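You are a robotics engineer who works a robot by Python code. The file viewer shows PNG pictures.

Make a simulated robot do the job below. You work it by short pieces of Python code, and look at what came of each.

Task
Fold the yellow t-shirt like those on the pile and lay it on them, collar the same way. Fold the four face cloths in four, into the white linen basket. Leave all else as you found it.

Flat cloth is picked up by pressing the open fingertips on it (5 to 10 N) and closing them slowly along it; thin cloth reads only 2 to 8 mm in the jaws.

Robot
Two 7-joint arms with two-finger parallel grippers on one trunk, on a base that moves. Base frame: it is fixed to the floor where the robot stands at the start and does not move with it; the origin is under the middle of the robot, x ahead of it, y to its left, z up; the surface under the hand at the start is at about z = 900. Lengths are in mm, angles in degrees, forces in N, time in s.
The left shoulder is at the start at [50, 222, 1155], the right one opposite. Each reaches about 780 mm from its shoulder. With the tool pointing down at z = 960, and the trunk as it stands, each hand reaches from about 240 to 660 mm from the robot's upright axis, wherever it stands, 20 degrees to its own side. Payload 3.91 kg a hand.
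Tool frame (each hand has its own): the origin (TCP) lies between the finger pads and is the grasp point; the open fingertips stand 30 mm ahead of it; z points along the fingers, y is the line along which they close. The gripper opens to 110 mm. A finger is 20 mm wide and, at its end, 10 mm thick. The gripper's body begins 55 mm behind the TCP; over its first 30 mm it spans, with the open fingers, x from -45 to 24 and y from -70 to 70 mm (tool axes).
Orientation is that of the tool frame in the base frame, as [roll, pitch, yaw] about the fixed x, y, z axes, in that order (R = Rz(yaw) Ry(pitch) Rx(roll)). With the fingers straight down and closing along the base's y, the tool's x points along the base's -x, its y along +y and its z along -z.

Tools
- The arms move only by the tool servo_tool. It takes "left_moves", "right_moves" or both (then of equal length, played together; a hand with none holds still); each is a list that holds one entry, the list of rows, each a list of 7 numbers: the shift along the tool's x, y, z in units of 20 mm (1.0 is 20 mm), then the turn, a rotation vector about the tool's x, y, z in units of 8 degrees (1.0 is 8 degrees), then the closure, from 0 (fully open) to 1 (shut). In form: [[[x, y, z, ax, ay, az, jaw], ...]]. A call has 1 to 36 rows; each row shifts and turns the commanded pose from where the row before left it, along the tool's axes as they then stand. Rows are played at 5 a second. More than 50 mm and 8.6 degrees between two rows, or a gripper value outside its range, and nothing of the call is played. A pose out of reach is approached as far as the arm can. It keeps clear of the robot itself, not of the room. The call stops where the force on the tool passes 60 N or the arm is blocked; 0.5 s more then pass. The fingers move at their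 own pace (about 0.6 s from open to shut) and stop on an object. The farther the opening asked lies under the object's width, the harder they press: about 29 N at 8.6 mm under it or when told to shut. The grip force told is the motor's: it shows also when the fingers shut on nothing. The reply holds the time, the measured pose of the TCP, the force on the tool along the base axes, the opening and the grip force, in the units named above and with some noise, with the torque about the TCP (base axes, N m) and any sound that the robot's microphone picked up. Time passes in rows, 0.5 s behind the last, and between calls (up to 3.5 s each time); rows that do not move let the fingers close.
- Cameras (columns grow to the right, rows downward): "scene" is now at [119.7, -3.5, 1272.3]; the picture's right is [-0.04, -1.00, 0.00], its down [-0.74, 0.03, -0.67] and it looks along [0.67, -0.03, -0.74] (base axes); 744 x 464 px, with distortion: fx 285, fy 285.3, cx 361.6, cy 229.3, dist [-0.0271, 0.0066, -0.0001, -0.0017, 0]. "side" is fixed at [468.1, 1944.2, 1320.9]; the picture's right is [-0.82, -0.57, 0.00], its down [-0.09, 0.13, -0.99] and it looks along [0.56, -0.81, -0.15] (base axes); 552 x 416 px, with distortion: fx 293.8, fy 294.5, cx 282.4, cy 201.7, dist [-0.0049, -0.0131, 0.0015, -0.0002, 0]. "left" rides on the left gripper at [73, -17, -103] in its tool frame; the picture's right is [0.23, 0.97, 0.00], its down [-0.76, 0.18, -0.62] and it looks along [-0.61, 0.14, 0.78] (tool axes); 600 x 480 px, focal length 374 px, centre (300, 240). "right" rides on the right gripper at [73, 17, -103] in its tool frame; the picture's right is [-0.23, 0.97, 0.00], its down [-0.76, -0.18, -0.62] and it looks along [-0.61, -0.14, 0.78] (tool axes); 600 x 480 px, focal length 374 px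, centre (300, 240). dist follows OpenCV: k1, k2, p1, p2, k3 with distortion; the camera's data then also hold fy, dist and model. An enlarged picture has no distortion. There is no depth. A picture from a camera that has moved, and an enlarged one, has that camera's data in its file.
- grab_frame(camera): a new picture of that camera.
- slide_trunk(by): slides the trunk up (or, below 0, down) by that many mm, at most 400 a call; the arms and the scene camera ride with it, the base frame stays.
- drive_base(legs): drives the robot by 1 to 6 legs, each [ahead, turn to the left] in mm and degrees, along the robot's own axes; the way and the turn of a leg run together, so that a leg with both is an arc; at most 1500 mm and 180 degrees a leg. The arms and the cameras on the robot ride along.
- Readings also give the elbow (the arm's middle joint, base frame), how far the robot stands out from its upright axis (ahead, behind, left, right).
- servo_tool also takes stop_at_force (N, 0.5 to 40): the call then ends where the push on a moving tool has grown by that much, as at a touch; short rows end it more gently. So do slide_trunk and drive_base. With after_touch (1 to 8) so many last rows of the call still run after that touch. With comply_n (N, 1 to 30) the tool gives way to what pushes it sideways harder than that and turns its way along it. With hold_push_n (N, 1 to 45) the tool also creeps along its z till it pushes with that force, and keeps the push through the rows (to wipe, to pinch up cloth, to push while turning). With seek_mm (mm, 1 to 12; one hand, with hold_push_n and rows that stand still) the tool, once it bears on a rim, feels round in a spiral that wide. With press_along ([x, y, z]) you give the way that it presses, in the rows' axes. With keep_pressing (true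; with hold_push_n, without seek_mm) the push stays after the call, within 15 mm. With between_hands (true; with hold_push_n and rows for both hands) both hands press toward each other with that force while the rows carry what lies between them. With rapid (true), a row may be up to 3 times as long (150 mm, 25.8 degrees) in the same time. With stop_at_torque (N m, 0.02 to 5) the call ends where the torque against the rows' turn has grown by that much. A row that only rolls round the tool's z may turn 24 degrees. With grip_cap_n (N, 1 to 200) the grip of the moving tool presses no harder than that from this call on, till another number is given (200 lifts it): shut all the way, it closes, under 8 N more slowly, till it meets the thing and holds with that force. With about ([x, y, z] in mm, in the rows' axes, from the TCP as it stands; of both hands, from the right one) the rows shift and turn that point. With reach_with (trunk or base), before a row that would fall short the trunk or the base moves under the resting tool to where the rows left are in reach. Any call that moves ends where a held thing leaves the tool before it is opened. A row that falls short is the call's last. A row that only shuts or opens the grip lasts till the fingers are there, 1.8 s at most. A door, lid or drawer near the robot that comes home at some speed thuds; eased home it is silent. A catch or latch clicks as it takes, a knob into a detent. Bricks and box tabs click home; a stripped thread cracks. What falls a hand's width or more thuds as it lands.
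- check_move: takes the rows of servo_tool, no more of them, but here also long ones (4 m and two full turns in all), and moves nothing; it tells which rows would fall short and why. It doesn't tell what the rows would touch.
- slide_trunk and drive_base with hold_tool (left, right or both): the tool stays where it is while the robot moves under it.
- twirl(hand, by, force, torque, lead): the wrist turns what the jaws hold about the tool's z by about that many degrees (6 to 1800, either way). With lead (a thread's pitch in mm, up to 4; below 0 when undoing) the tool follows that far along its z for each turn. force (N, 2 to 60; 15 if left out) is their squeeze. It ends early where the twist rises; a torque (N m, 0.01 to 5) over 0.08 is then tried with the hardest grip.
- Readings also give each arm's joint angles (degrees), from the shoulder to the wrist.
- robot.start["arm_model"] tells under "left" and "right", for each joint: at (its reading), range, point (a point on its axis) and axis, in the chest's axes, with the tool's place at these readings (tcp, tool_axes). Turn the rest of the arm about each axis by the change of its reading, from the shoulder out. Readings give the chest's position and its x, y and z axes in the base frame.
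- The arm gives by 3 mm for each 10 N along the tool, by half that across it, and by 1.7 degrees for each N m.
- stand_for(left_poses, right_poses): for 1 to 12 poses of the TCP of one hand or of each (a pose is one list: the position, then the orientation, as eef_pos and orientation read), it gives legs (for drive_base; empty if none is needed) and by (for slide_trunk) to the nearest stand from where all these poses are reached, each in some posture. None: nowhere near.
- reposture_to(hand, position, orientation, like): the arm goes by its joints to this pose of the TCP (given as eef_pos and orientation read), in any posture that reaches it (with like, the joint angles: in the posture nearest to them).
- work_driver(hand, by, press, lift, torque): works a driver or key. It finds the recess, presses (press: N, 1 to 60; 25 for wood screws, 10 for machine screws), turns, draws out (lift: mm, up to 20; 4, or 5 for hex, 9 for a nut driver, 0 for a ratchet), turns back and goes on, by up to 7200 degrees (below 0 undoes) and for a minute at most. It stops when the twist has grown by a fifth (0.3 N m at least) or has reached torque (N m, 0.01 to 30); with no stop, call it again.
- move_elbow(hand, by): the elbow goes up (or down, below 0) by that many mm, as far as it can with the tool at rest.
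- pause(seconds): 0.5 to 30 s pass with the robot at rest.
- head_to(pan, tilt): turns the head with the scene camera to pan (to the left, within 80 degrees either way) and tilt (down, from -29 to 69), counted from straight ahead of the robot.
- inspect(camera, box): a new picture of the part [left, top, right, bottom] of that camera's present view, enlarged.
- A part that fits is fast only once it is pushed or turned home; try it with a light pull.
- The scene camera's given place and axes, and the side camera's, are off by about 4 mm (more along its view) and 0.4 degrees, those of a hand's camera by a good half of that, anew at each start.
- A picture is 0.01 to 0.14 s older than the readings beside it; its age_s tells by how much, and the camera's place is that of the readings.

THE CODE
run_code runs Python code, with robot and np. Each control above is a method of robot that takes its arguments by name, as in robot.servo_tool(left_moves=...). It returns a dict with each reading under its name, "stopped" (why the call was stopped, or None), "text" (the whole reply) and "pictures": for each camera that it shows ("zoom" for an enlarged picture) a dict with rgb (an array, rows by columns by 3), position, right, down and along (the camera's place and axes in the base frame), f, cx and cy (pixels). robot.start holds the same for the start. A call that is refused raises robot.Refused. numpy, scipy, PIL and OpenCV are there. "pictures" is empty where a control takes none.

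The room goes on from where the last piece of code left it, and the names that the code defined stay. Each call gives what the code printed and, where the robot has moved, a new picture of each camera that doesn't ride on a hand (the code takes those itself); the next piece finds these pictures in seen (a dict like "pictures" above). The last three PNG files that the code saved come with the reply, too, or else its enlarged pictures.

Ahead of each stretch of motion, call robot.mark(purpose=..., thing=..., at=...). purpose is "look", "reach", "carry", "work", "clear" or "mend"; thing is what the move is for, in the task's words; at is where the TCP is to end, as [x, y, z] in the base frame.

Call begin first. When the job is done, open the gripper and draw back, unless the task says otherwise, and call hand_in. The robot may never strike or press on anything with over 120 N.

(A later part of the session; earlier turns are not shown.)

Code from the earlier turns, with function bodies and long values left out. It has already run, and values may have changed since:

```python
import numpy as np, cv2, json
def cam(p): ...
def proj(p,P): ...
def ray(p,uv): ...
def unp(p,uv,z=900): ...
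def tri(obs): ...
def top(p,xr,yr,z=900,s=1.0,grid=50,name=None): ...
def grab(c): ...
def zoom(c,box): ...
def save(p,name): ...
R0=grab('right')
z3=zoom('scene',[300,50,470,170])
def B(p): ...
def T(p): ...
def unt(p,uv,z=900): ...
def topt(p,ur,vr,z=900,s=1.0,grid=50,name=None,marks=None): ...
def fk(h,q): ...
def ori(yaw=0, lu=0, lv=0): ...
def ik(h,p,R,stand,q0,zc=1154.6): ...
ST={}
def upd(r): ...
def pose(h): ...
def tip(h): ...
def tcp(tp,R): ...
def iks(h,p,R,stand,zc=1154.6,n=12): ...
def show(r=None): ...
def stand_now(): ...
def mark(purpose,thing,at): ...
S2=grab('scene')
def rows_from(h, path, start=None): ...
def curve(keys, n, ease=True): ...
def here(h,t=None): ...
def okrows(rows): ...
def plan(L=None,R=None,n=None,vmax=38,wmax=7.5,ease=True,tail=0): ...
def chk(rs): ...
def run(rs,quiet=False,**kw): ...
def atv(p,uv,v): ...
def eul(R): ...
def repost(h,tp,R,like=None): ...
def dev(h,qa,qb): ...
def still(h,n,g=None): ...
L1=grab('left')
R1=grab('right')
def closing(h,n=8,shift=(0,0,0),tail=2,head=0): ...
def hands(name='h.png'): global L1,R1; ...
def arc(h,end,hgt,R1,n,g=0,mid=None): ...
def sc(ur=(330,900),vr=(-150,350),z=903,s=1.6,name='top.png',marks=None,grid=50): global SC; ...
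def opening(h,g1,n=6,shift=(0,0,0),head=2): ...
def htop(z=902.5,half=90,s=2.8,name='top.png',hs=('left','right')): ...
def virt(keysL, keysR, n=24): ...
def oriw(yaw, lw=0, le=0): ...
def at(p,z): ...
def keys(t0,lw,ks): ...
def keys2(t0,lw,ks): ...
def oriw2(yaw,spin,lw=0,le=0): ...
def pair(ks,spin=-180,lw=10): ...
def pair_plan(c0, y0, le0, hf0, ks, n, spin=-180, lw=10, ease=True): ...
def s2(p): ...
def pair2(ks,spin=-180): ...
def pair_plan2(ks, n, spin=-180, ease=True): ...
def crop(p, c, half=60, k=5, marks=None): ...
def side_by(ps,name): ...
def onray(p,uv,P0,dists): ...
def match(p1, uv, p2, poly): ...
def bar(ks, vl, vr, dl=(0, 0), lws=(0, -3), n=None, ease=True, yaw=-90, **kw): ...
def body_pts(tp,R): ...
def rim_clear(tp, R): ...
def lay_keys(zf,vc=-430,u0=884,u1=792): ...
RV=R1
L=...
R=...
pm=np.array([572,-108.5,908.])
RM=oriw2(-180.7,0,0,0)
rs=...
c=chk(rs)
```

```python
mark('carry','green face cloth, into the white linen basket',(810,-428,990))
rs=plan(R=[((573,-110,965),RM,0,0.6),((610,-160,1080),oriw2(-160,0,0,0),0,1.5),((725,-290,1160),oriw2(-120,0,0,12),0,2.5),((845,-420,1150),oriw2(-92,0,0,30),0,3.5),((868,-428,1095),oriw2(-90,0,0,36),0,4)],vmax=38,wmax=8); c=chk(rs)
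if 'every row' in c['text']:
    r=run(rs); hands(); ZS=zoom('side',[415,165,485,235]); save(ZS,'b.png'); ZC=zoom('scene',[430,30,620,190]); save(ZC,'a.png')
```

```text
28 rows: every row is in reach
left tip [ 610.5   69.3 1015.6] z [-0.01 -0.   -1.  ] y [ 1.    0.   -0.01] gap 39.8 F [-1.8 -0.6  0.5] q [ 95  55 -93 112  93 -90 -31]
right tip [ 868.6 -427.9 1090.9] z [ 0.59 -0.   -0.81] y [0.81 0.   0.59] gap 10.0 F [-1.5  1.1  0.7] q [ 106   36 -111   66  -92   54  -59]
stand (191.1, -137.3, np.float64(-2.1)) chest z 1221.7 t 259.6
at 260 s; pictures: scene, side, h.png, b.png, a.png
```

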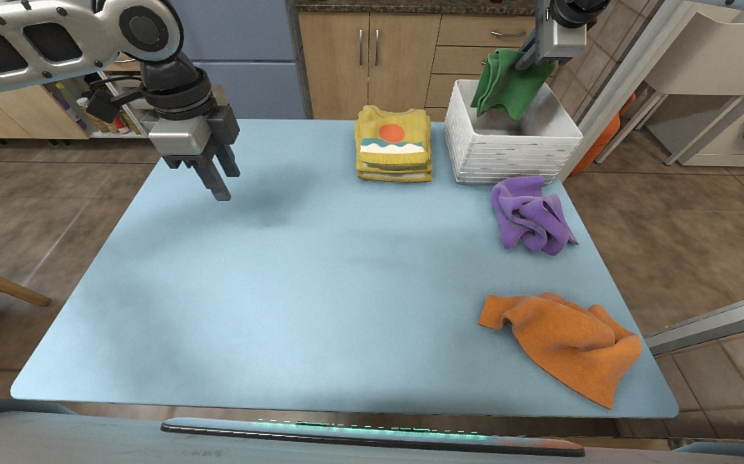

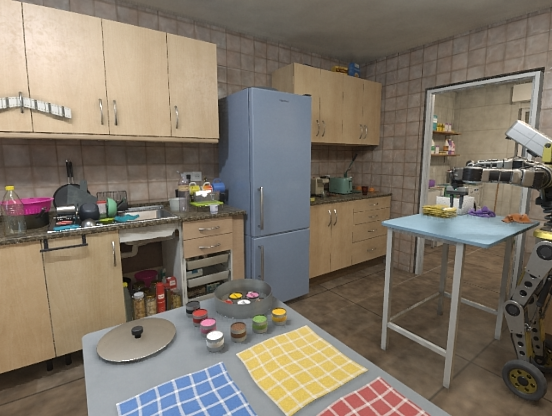

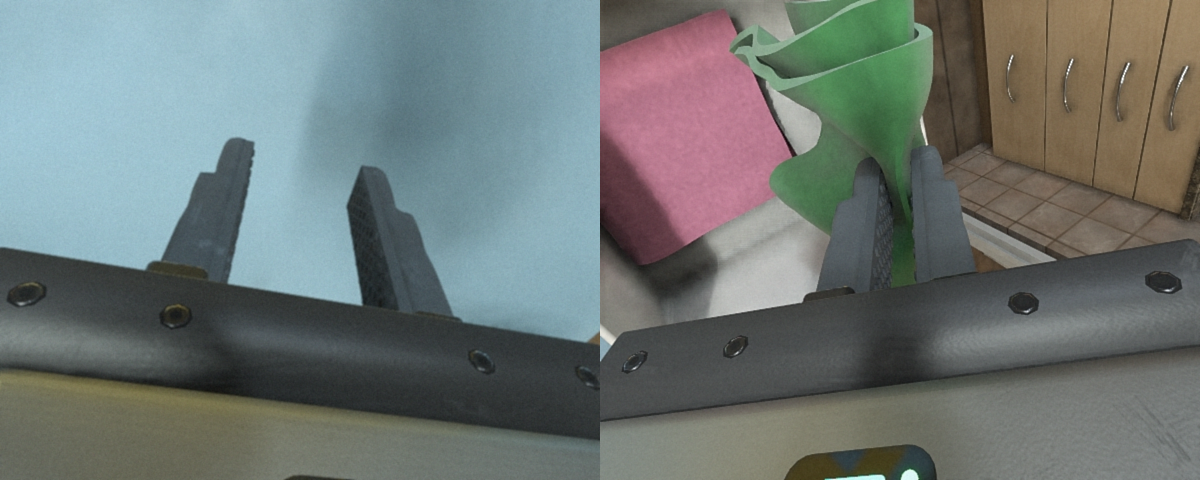

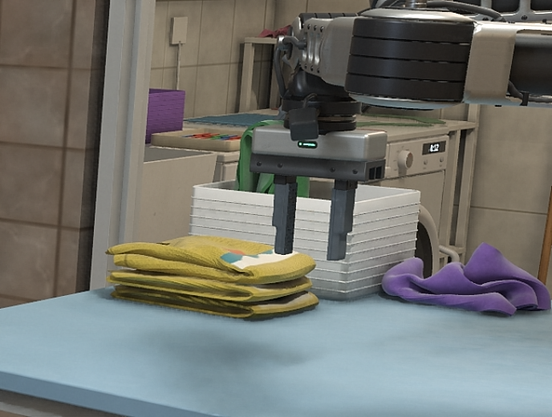

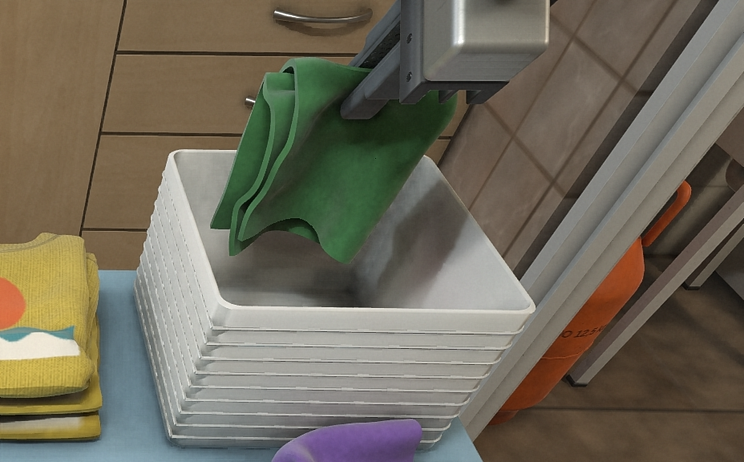

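```python
print('pink far edge',match(R1,(165,90),RV,[(376,0),(382,90),(388,155)]),match(R1,(135,30),RV,[(376,-20),(376,0),(382,90),(388,155)]))
print('pink nose',match(R1,(8,222),RV,[(198,42),(212,110),(228,165),(240,200)]))
X,er=tri([(ZC,(345,262)),(R1,(173,185))]); print('green leading fold corner',T(X),er)
X,er=tri([(ZC,(230,255)),(R1,(130,48))]); print('green leading open corner',T(X),er)
```

```text
pink far edge (0.0, array([ 829.4, -376.4, 1102.4]), array([384., 115.])) (0.0, array([ 854.9, -369.3,  991.6]), array([377.,  17.]))
pink nose (0.6, array([ 824.5, -321.7, 1307.4]), array([198.,  42.]))
green leading fold corner [ 837.1 -449.4  993.4] [1.6, 1.6]
green leading open corner [ 850.3 -373.8  989.5] [2.2, 2.2]
at 260 s; pictures: none, as the robot has not moved
```

```python
K=[((892,-428,1045),40,1),((892,-428,1016),38,1.8),((868,-428,1004),32,2.7),((836,-428,990),23,3.8),((806,-428,972),12,4.9),((787,-428,960),5,5.8)]
for tp,le,t in K: print(rim_clear(tp,oriw2(-90,0,0,le)),end=' ')
rs=plan(R=[(tp,oriw2(-90,0,0,le),0,t) for tp,le,t in K],n=17,ease=False); c=chk(rs)
if 'every row' in c['text']:
    r=run(rs); hands(); ZC=zoom('scene',[430,30,620,190]); save(ZC,'a.png')
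```

```text
61.7 46.9 30.5 15.1 16.5 14.3 17 rows: every row is in reach
left tip [ 610.5   69.4 1015.5] z [-0.01 -0.   -1.  ] y [ 1.    0.   -0.01] gap 39.8 F [-1.3 -1.   0.8] q [ 95  55 -93 112  93 -90 -31]
right tip [ 787.4 -427.   959.9] z [ 0.09  0.   -1.  ] y [ 1.   -0.    0.09] gap 9.5 F [ 1.3 -0.7 -0.2] q [  94   30 -110   54  -78   73  -70]
stand (191.1, -137.3, np.float64(-2.1)) chest z 1221.6 t 263.9
at 264 s; pictures: scene, side, h.png, a.png
```

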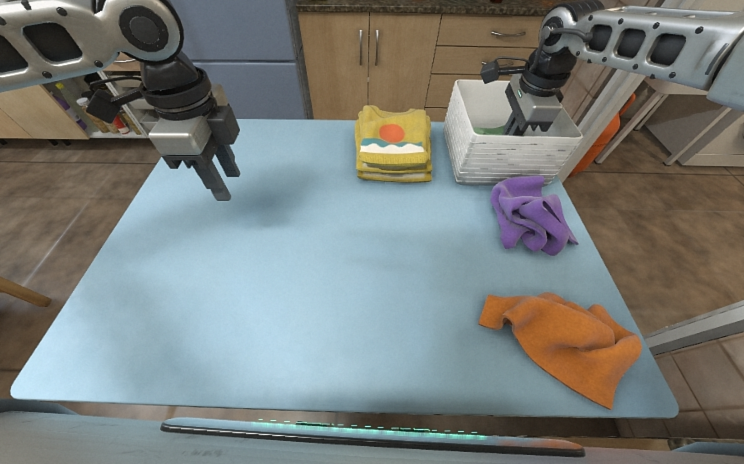

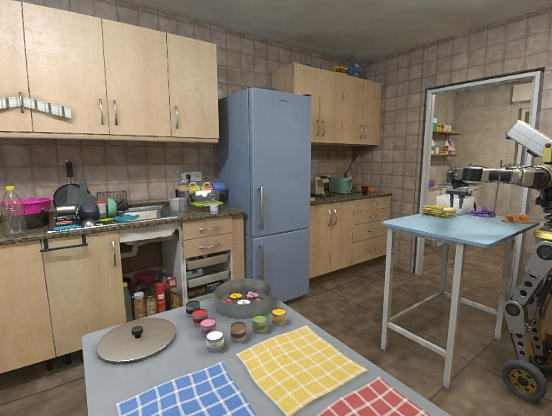

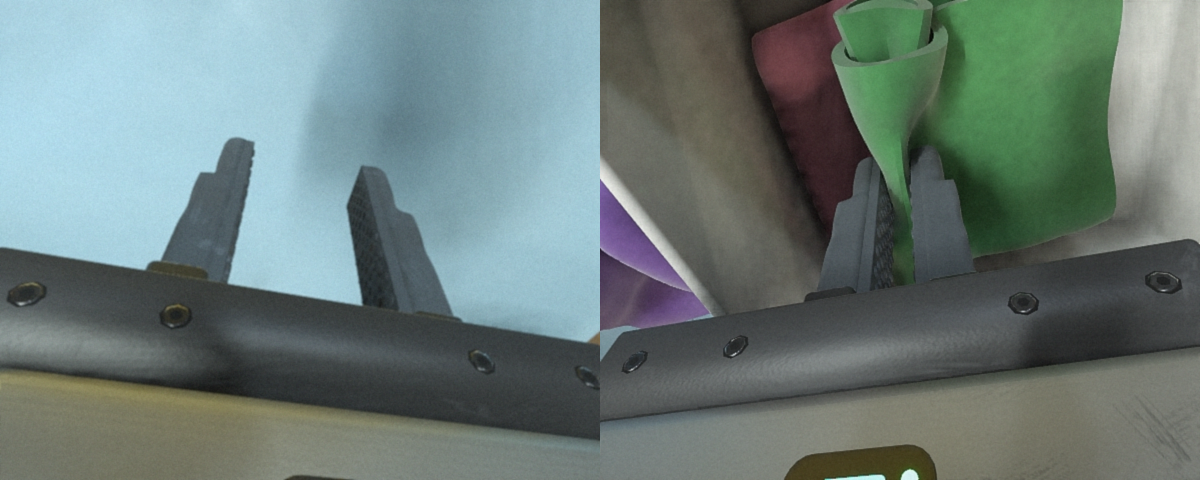

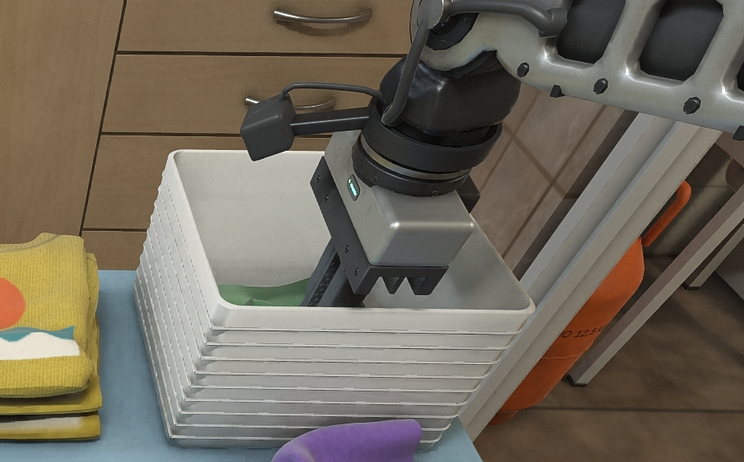

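```python
X,er=tri([(R1,(153,38)),(RV,(198,42))]); print('pink nose corner',T(X),er); RG0=R1
mark('clear','green face cloth',(790,-395,1110))
K=[((782,-428,957),3,24,1.5),((780,-428,992),3,24,3),((790,-392,1078),5,36,5.5)]
rs=plan(R=[(tp,oriw2(-90,0,0,le),g,t) for tp,le,g,t in K],n=9,ease=False); c=chk(rs)
if 'every row' in c['text']:
    r=run(rs); hands(); RV2=R1
    topt(R1,(720,960),(-550,-310),z=935,s=3,grid=25,name='top.png')
```

```text
pink nose corner [ 758.4 -362.7  973.5] [2.4, 2.4]
9 rows: every row is in reach
left tip [ 610.5   69.3 1015.6] z [-0.01 -0.   -1.  ] y [ 1.   -0.   -0.01] gap 39.8 F [-1.2 -1.4  0.8] q [ 95  55 -93 112  93 -90 -31]
right tip [ 789.8 -392.7 1077.6] z [ 0.09  0.   -1.  ] y [ 1.   -0.    0.09] gap 36.5 F [-0.2  0.6 -0.5] q [ 106   26 -108   52  -74   85  -68]
stand (191.1, -137.3, np.float64(-2.1)) chest z 1222.8 t 266.7
at 267 s; pictures: scene, side, h.png, top.png
```

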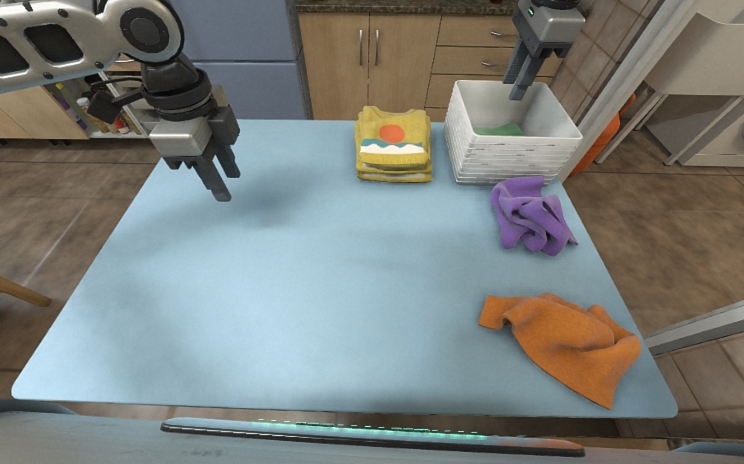

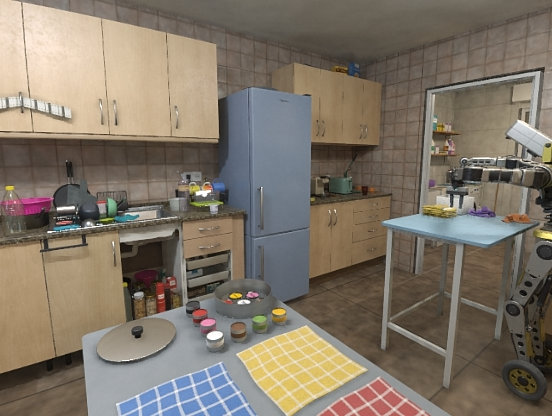

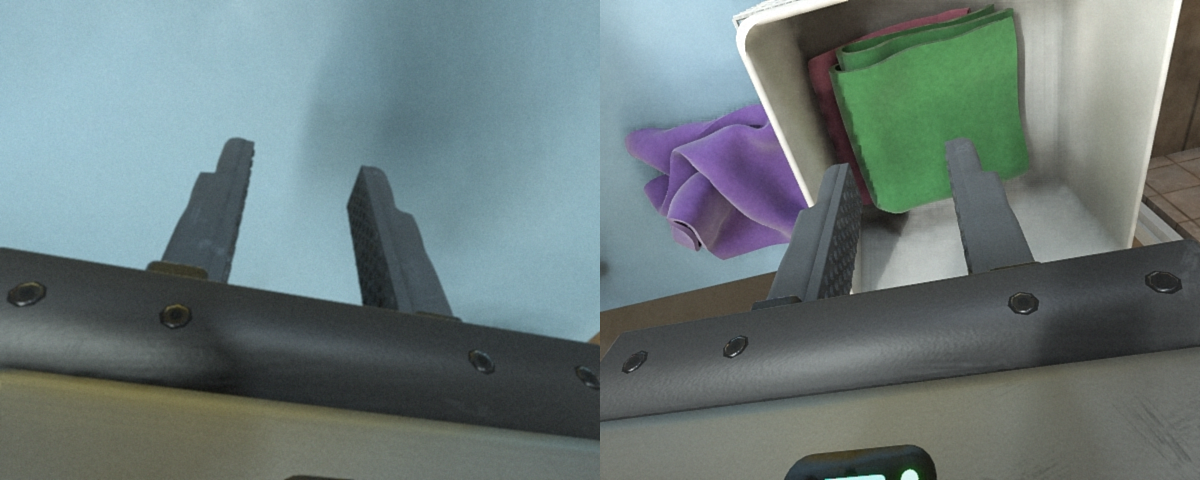

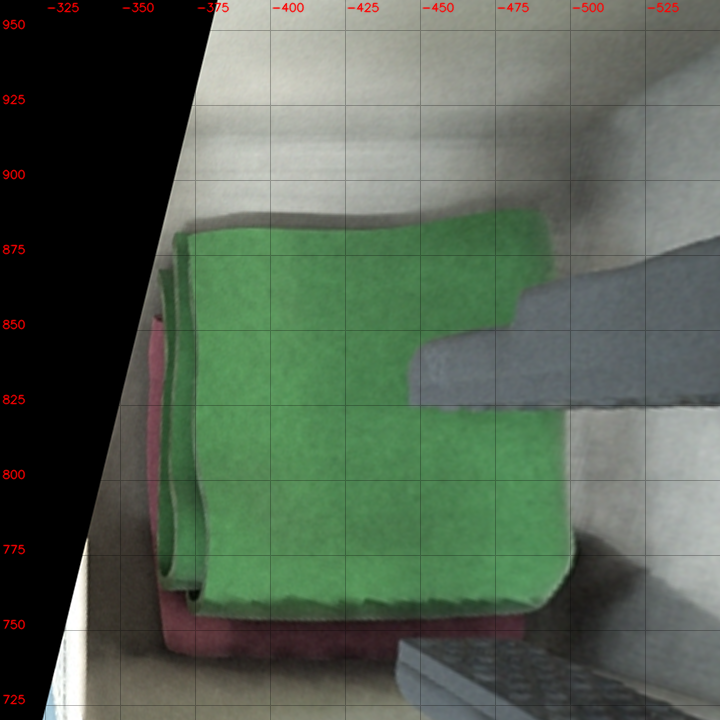

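```python
ZK=zoom('scene',[440,70,590,165]); save(ZK,'c.png')
ZV=zoom('scene',[480,170,600,260]); save(ZV,'a.png')
ZR=zoom('right',[10,90,230,266]); save(ZR,'b.png')
```

```text
at 267 s; pictures: c.png, a.png, b.png
```

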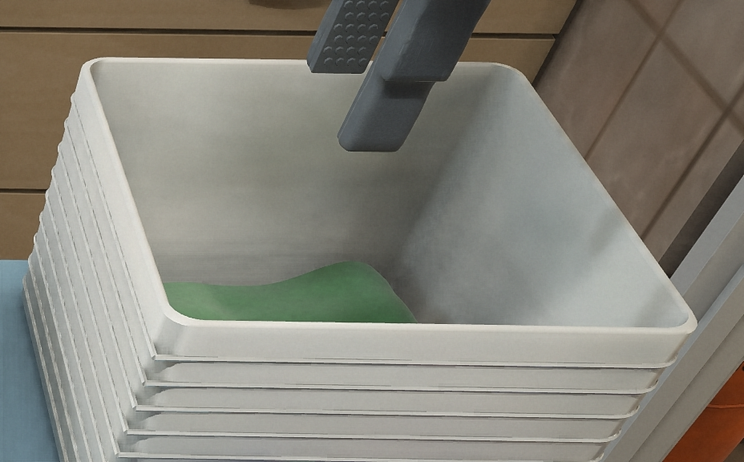

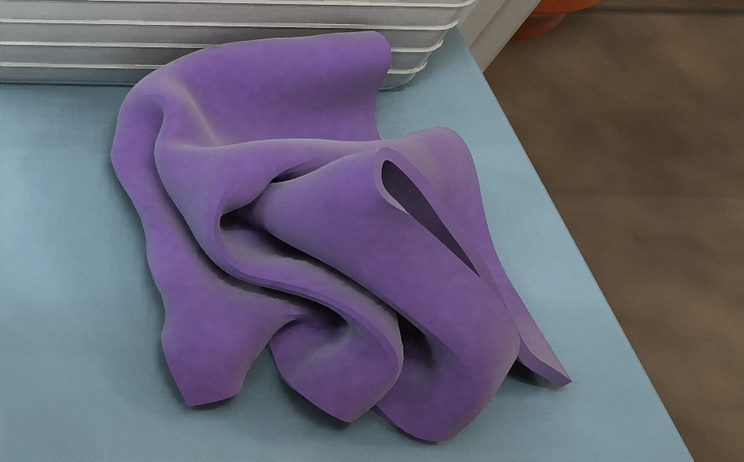

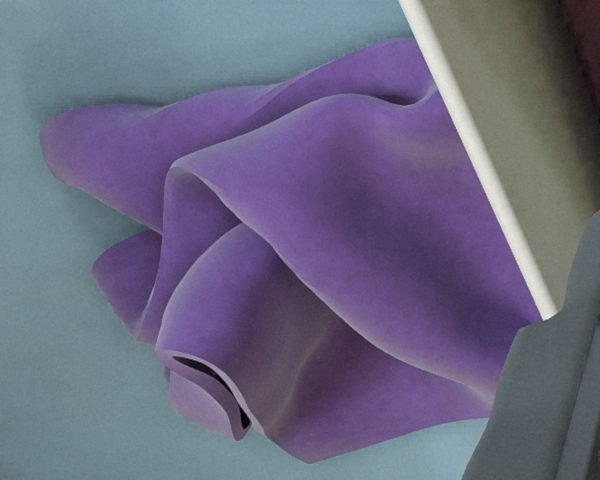

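```python
cv_=(620,-500,915)
A1=crop(z3,cv_,75); A2=crop(ZV,cv_,75); A3=crop(R0,cv_,75); A4=crop(S2,cv_,75)
side_by([A1,A2],'a.png'); side_by([A3,A4],'b.png')
print('basket foot, stand 1 and now',unt(z3,[(283,358)],901),unt(grab('scene'),[(457,183.5)],901))
X,er=tri([(ZK,(350,263)),(RV2,(428,160))]); print('green far right',T(X),er)
print('green far edge',match(ZK,(230,286),RV2,[(414,12),(418,60),(421,110),(428,160)]))
```

```text
basket foot, stand 1 and now [[ 746.  -332.8  901. ]] [[ 743.7 -333.3  901. ]]
green far right [ 883.2 -469.1  955.2] [0.1, 0.1]
green far edge (0.0, array([ 883. , -416.5,  942.3]), array([420.,  86.]))
at 267 s; pictures: a.png, b.png
```

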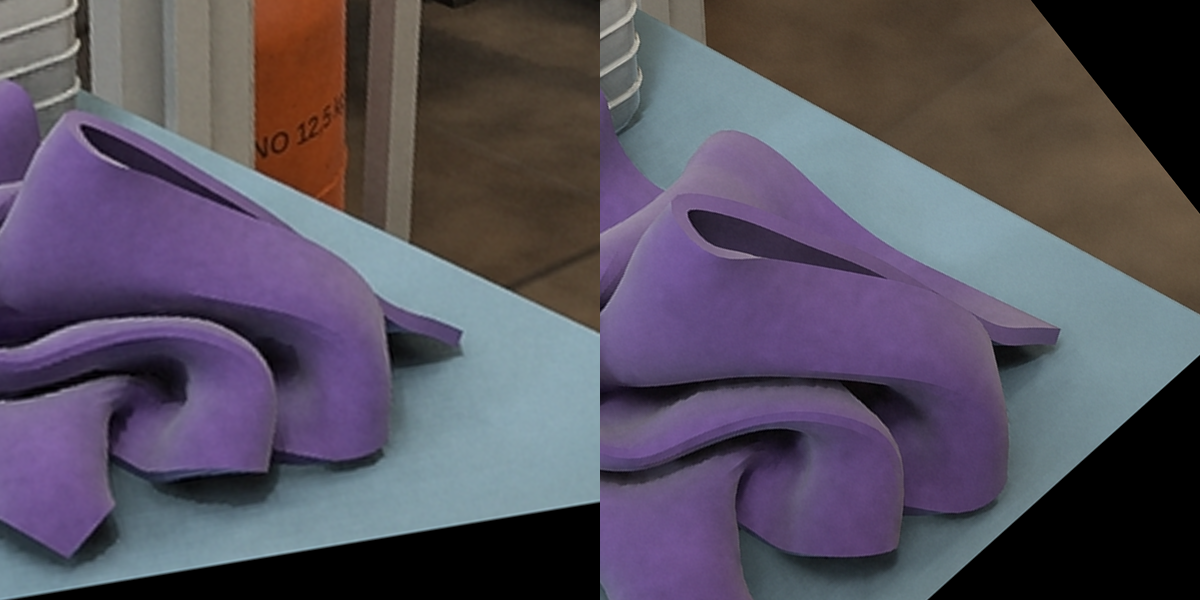

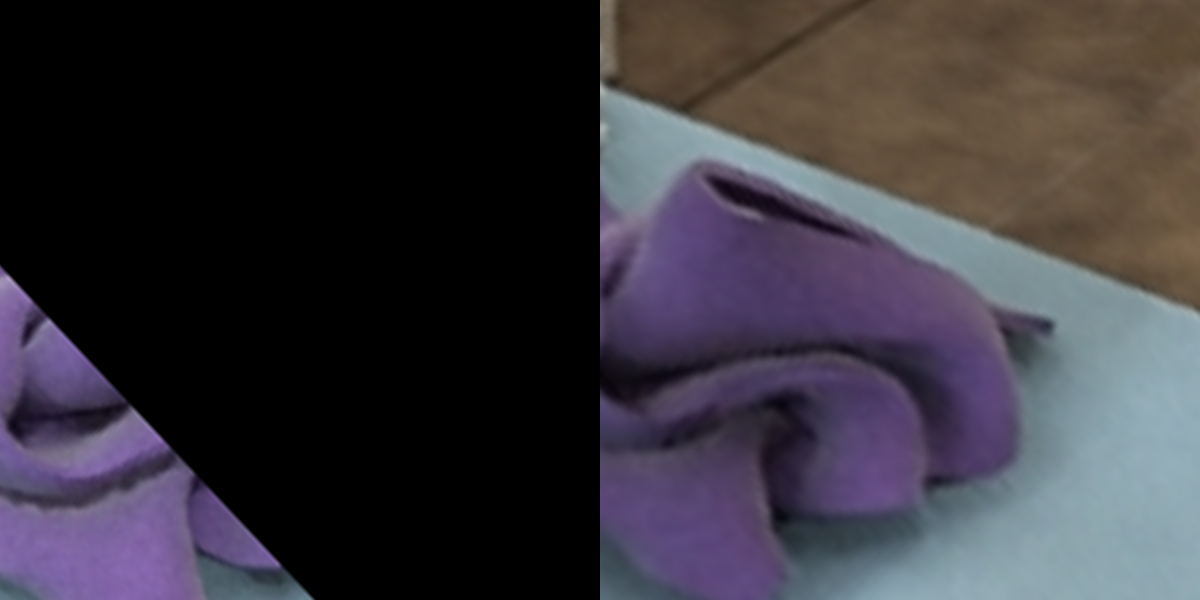

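```python
for nm,a,b in [('tip',(462,333),(459,330)),('loop',(72,113),(85,195)),('fold end',(268,470),(298,550)),('tab left',(70,556),None)]:
    if b: X,er=tri([(A1,a),(A2,b)]); print(nm,T(X),er)
print('E1 on table',unt(ZV,[(570,381),(530,315),(495,250),(480,200)],905))
for yw_,lw in ((-30,0),(-10,0)):
    rs=plan(R=[((680,-450,1065),oriw2(-62,0,0,0),38,1),((610,-515,985),oriw2(yw_,0,lw,0),38,2)]); c=chk(rs)
```

```text
tip [ 585.5 -521.7  910.9] [0.7, 0.7]
loop [ 627.4 -435.8  983.4] [0.4, 0.4]
fold end [ 563.5 -435.7  915.6] [1.1, 1.1]
E1 on table [[ 589.8 -526.4  905. ]
 [ 618.6 -524.4  905. ]
 [ 648.8 -523.9  905. ]
 [ 673.7 -528.2  905. ]]
11 rows: every row is in reach
18 rows: every row is in reach
at 267 s; pictures: scene, side
```

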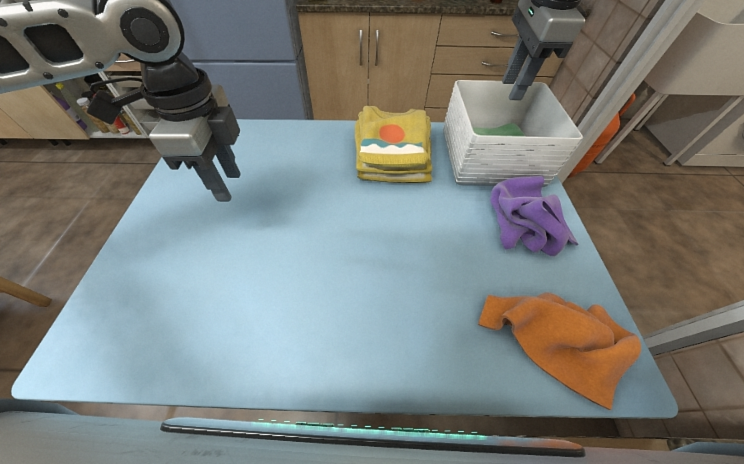

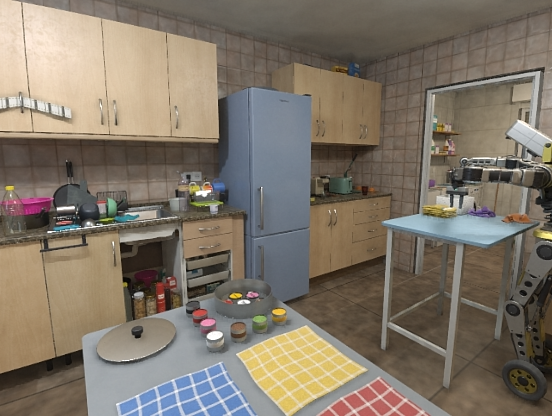

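```python
mark('reach','purple face cloth',(610,-512,935))
rs=plan(R=[((690,-455,1068),oriw2(-70,0,0,0),38,1),((608,-518,985),oriw2(-45,0,0,0),38,2)]); c=chk(rs)
if 'every row' in c['text']:
    r=run(rs); hands(); RP1=R1
    topt(R1,(530,730),(-580,-400),z=910,s=3.5,grid=25,name='top.png')
    ZR=zoom('right',[130,0,450,256]); save(ZR,'b.png')
```

```text
9 rows: every row is in reach
left tip [ 610.4   69.5 1015.6] z [-0.01 -0.   -1.  ] y [ 1.    0.   -0.01] gap 39.8 F [-0.8  0.2  0.4] q [ 95  55 -93 112  93 -90 -31]
right tip [ 608.5 -518.2  985.7] z [-0.  0. -1.] y [0.7  0.71 0.  ] gap 36.5 F [1.9 0.3 0.6] q [ 106   68 -113  100  -85   81 -107]
stand (191.1, -137.3, np.float64(-2.1)) chest z 1221.4 t 269.0
at 269 s; pictures: scene, side, h.png, top.png, b.png
```

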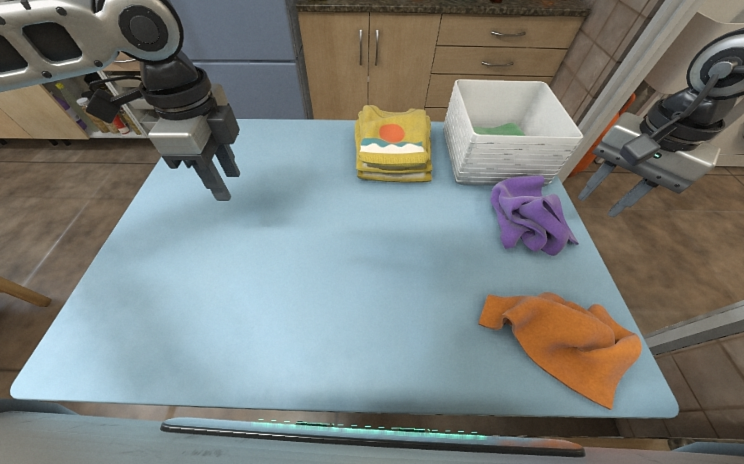

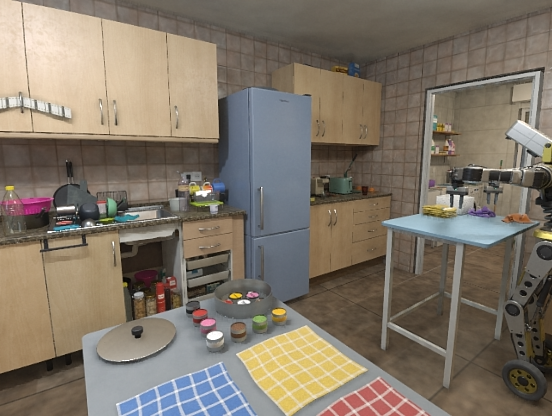

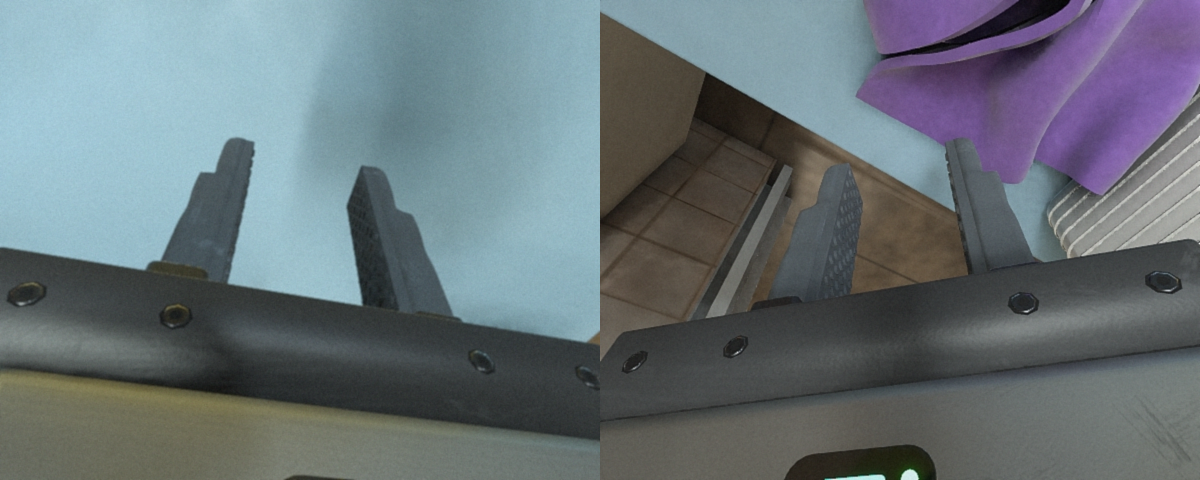

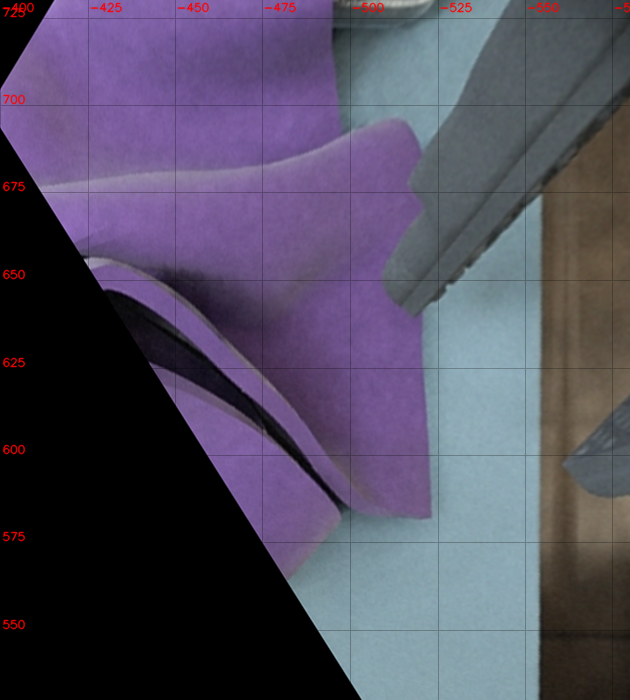

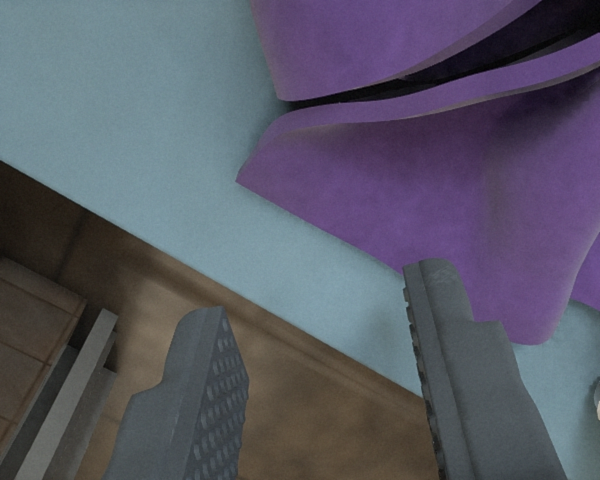

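```python
print(T(ST['right_elbow']))
pP=np.array([611,-510,904.]); RP=oriw2(-88,0,0,0)
rs=plan(R=[(at(pP+np.array([0,-2,0]),945),oriw2(-84,0,0,0),38,1),(at(pP,910),RP,38,1.7)],wmax=8.4); c=chk(rs)
if 'every row' in c['text']:
    run(rs,quiet=True)
    mark('work','purple face cloth, pinch a corner',at(pP,934))
    r=run({'right':closing('right',7,head=4,tail=3)},hold_push_n=9)
    print(ST['right_finger_force']); hands()
```

```text
[ 347.8 -635.4 1249. ]
10 rows: every row is in reach
left tip [ 609.9   69.8 1015.7] z [-0.01 -0.   -1.  ] y [ 1.    0.   -0.01] gap 39.8 F [-0.9  0.1 -0.1] q [ 95  55 -93 112  93 -90 -31]
right tip [ 612.4 -510.1  903.4] z [ 0.01 -0.   -1.  ] y [1.   0.03 0.01] gap 7.8 F [-0.2  1.1  8.2] q [  96   64 -117   97  -90   68  -62]
stand (191.1, -137.3, np.float64(-2.1)) chest z 1222.5 t 280.4
6.2
at 280 s; pictures: scene, side, h.png
```

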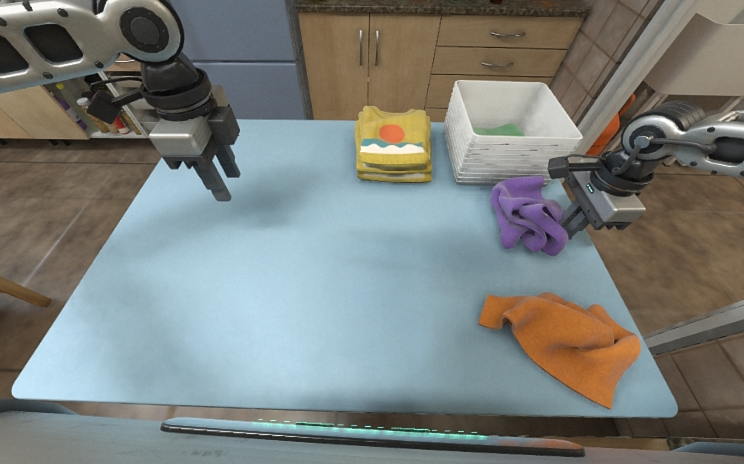

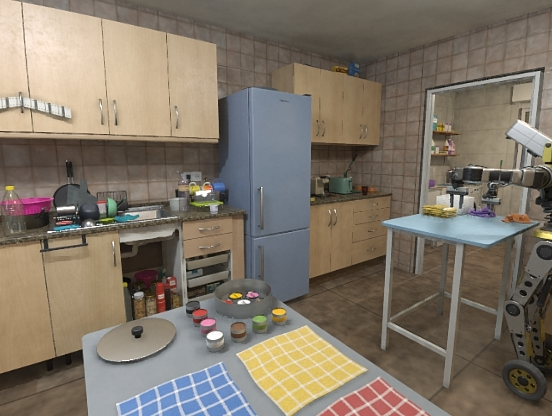

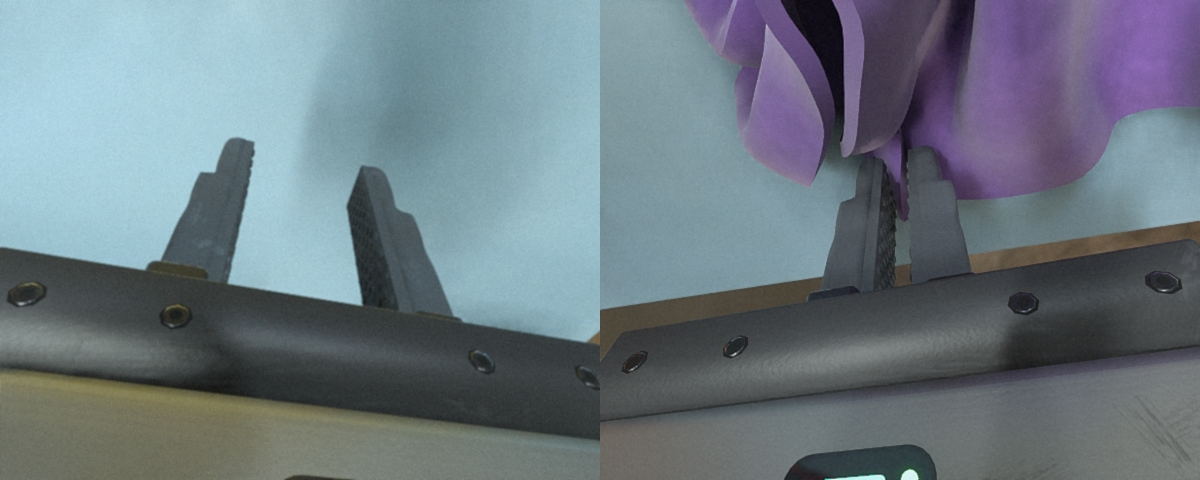

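```python
mark('carry','purple face cloth, lift by a corner',(565,-182,1292))
t0=tip('right'); RGL=oriw2(-90,0,75,0)
R=[(t0+np.array([0,1,9]),RP,0,0.3),((610,-470,1080),oriw2(-90,0,-5,2),0,1.7),((595,-370,1235),oriw2(-90,0,-15,6),0,3.1),((565,-170,1265),oriw2(-90,0,-25,10),0,4.6)]
L=[((605,45,1060),oriw2(-90,0,35,0),50,2.3),((592,-5,1092),RGL,60,4.6)]
rs=plan(L=L,R=R,vmax=34); c=chk(rs)
if 'every row' in c['text']:
    r=run(rs); print(ST['right_finger_force']); hands()
    ZS=zoom('side',[435,140,515,230]); save(ZS,'b.png')
    ZC=zoom('scene',[220,0,560,300]); save(ZC,'a.png')
```

```text
26 rows: every row is in reach
left tip [ 591.7   -5.5 1090.9] z [ 0.   -0.96 -0.26] y [1.   0.   0.01] gap 59.8 F [-3.5  2.  -2.7] q [ 65  75 -75 110 156 -52 -87]
right tip [ 566.1 -169.7 1260.1] z [ 0.15  0.42 -0.89] y [0.99 0.   0.16] gap 4.2 F [ 0.6 -1.6 -0.2] q [128  35 -89 104 -54  76 -21]
stand (191.1, -137.3, np.float64(-2.1)) chest z 1222.8 t 286.1
28.9
at 287 s; pictures: scene, side, h.png, b.png, a.png
```

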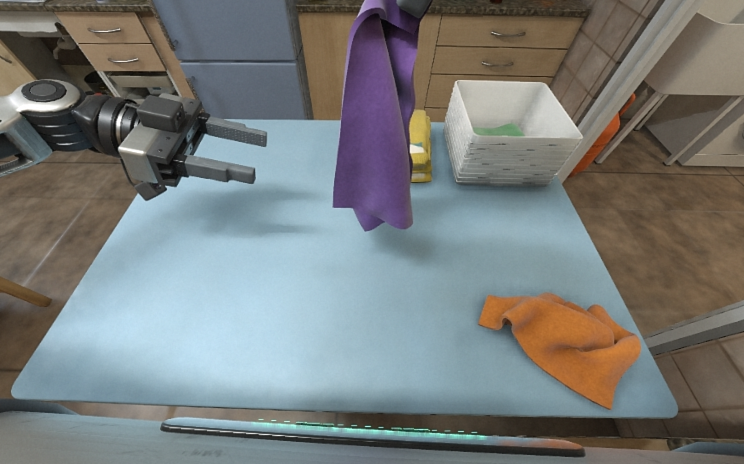

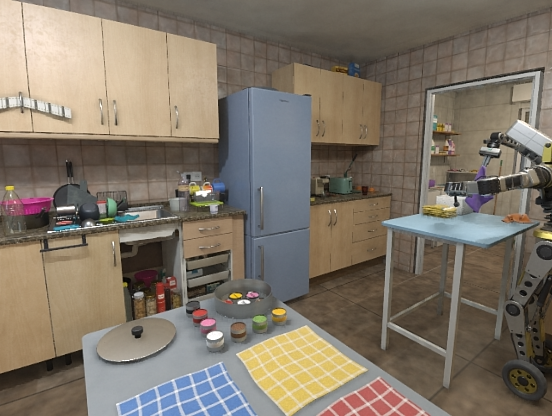

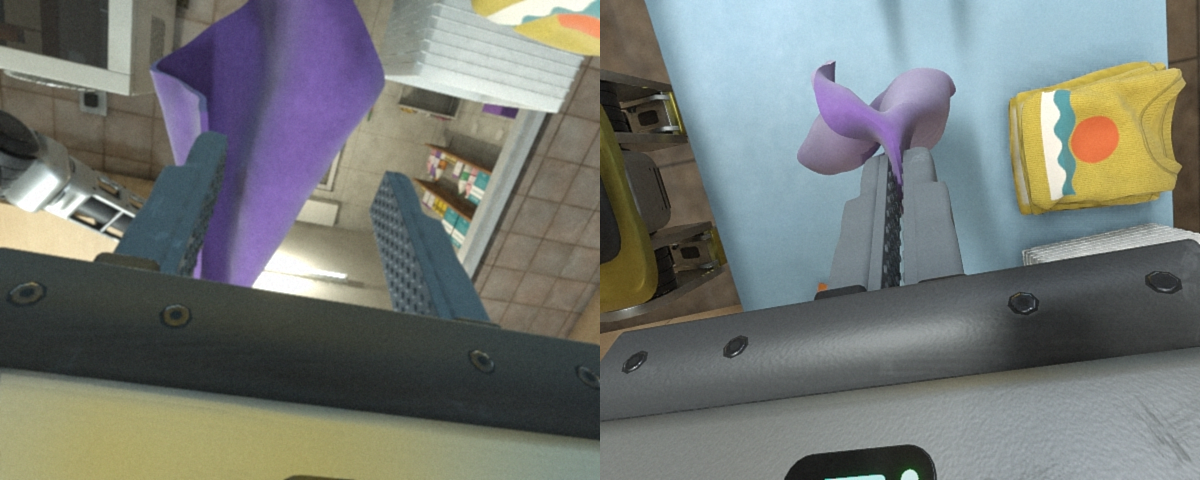

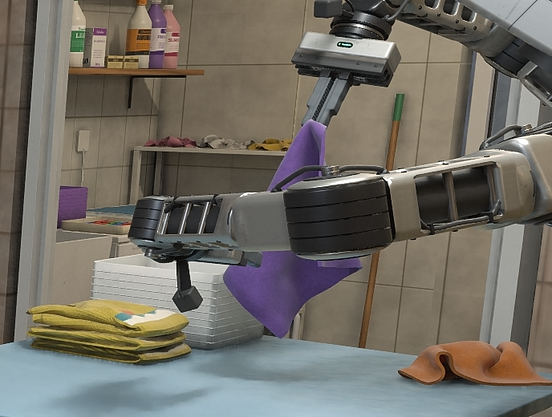

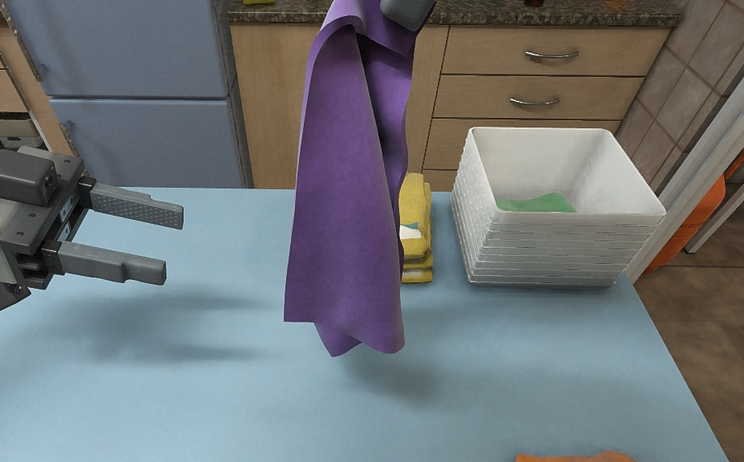

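```python
ZL=zoom('left',[110,10,330,186]); save(ZL,'b.png')
X,er=tri([(ZC,(284,322)),(R1,(234,62))]); print('scene+right',T(X),er,np.linalg.norm(T(X)-tip('right')), proj(L1,X),proj(ZL,X))
X,er=tri([(ZC,(284,322)),(L1,(206,97))]); print('scene+left',T(X),er)
for uv in [(287,280),(292,235)]: print(match(ZC,uv,L1,[(206,97),(207,140),(205,200),(203,280)]))
print('bottom edge',match(ZC,(330,326),L1,[(206,97),(180,80),(150,70)]))
```

```text
scene+right [ 539.4  -85.2 1060.9] [13.2, 13.2] 218.02243003874608 [[209.62570152  72.40481083]] [[271.49132103 170.05626789]]
scene+left [ 532.7  -99.9 1071.9] [5.1, 5.1]
(0.1, array([ 540. , -103.7, 1104. ]), array([207., 145.]))
(0.1, array([ 542.5, -110. , 1143.8]), array([205., 201.]))
bottom edge (0.0, array([ 520.7, -136.5, 1074.1]), array([191.,  87.]))
at 290 s; pictures: b.png
```

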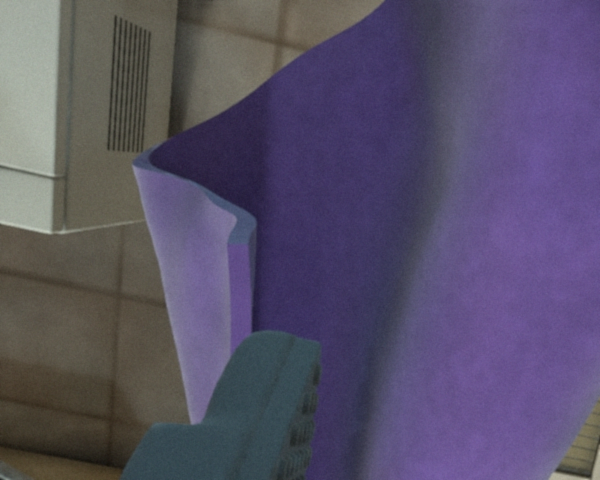

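```python
ZC=zoom('scene',[290,120,450,240]); ZL=zoom('left',[110,10,330,186]); ZR=zoom('right',[170,30,390,206])
save(ZC,'a.png'); side_by([ZL,ZR],'b.png')
```

```text
at 291 s; pictures: a.png, b.png
```

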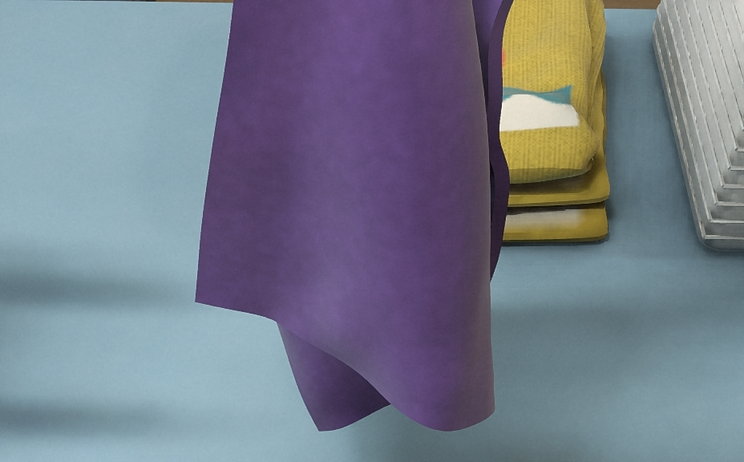

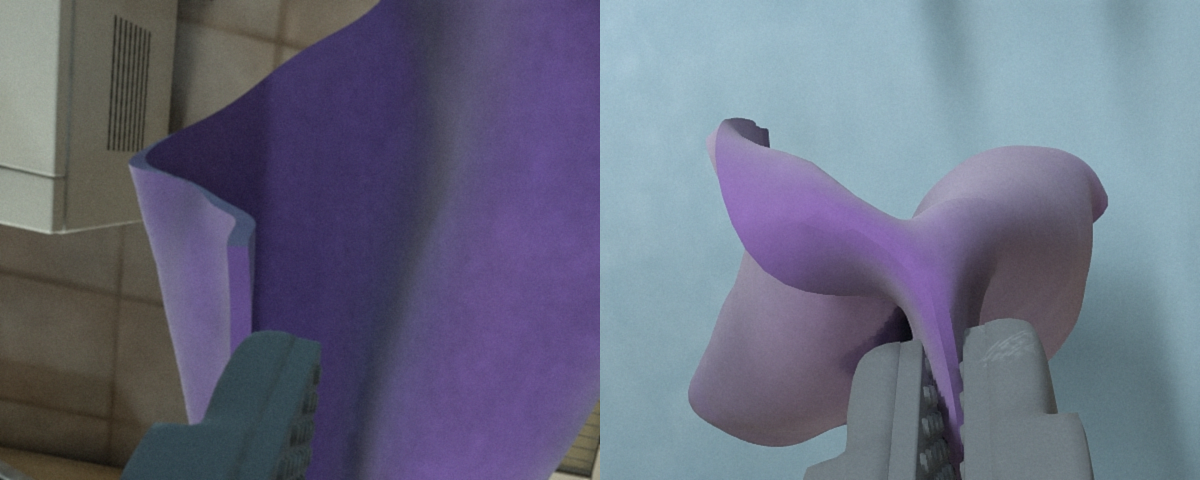

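```python
X,er=tri([(ZC,(196,302)),(ZL,(229,246))]); print('scene+left',T(X),er,np.linalg.norm(T(X)-tip('right')),proj(ZR,X))
for uv in [(203,220),(215,120)]: print(match(ZC,uv,ZL,[(229,246),(232,340),(232,479)]))
for uv in [(235,309),(277,321)]: print('bottom edge',match(ZC,uv,ZL,[(229,246),(236,220),(190,185),(130,165)]))
```

```text
scene+left [ 533.3  -88.9 1078.5] [1.7, 1.7] 201.45232686668072 [[157.84332319 136.74708499]]
(0.0, array([ 535.4,  -94.5, 1113.7]), array([232., 413.]))
(6.8, array([ 540.1, -100.9, 1136.7]), array([232., 479.]))
bottom edge (1.2, array([ 530.7, -101.3, 1079.3]), array([229., 246.]))
bottom edge (0.0, array([ 527.3, -114.6, 1079.7]), array([229., 246.]))
at 291 s; pictures: none, as the robot has not moved
```

```python
mark('reach','purple face cloth, second corner',(536,-88,1093))
rs=plan(L=[((538,-60,1094),RGL,48,1),((536,-117,1085),RGL,42,1.8)],n=7); 
rs['left']+=[[0,0,0,0,0,0,j] for j in (0.78,0.92,1,1)]
c=chk(rs)
if 'every row' in c['text']:
  r=run(rs); print(ST['left_finger_force']); hands('h0.png')
  if ST['left_finger_gap']>1.5:
    mark('work','purple face cloth, spread it',(590,-208,1195))
    rs=plan(L=[((590,2,1165),oriw2(-90,0,0,0),0)],R=[((590,-208,1160),oriw2(-90,0,0,0),0)],wmax=7.5); c=chk(rs)
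    if 'every row' in c['text']:
        r=run(rs); hands()
        ZC=zoom('scene',[170,30,490,290]); save(ZC,'a.png')
```

```text
11 rows: every row is in reach
left tip [ 536.1 -117.  1085.6] z [-0.   -0.97 -0.26] y [ 1.  0. -0.] gap 3.0 F [-2.5  1.8 -2.8] q [ 69  66 -84 127 143 -28 -72]
right tip [ 566.2 -170.1 1260. ] z [ 0.15  0.42 -0.89] y [0.99 0.   0.16] gap 4.2 F [ 1.2 -0.4 -0.7] q [128  35 -89 104 -54  77 -21]
stand (191.1, -137.3, np.float64(-2.1)) chest z 1221.4 t 293.9
29.4
13 rows: every row is in reach
left tip [ 590.1    2.4 1166. ] z [ 0.01  0.   -1.  ] y [1.   0.   0.01] gap 3.0 F [-1.2 -0.1  1.1] q [123  41 -99 106 117 -96 -24]
right tip [ 590.2 -207.6 1160.4] z [ 0.   -0.01 -1.  ] y [1. 0. 0.] gap 4.2 F [0.  0.  0.8] q [ 124   23 -102   97  -59   89  -22]
stand (191.1, -137.3, np.float64(-2.1)) chest z 1220.8 t 297.0
at 297 s; pictures: scene, side, h0.png, h.png, a.png
```

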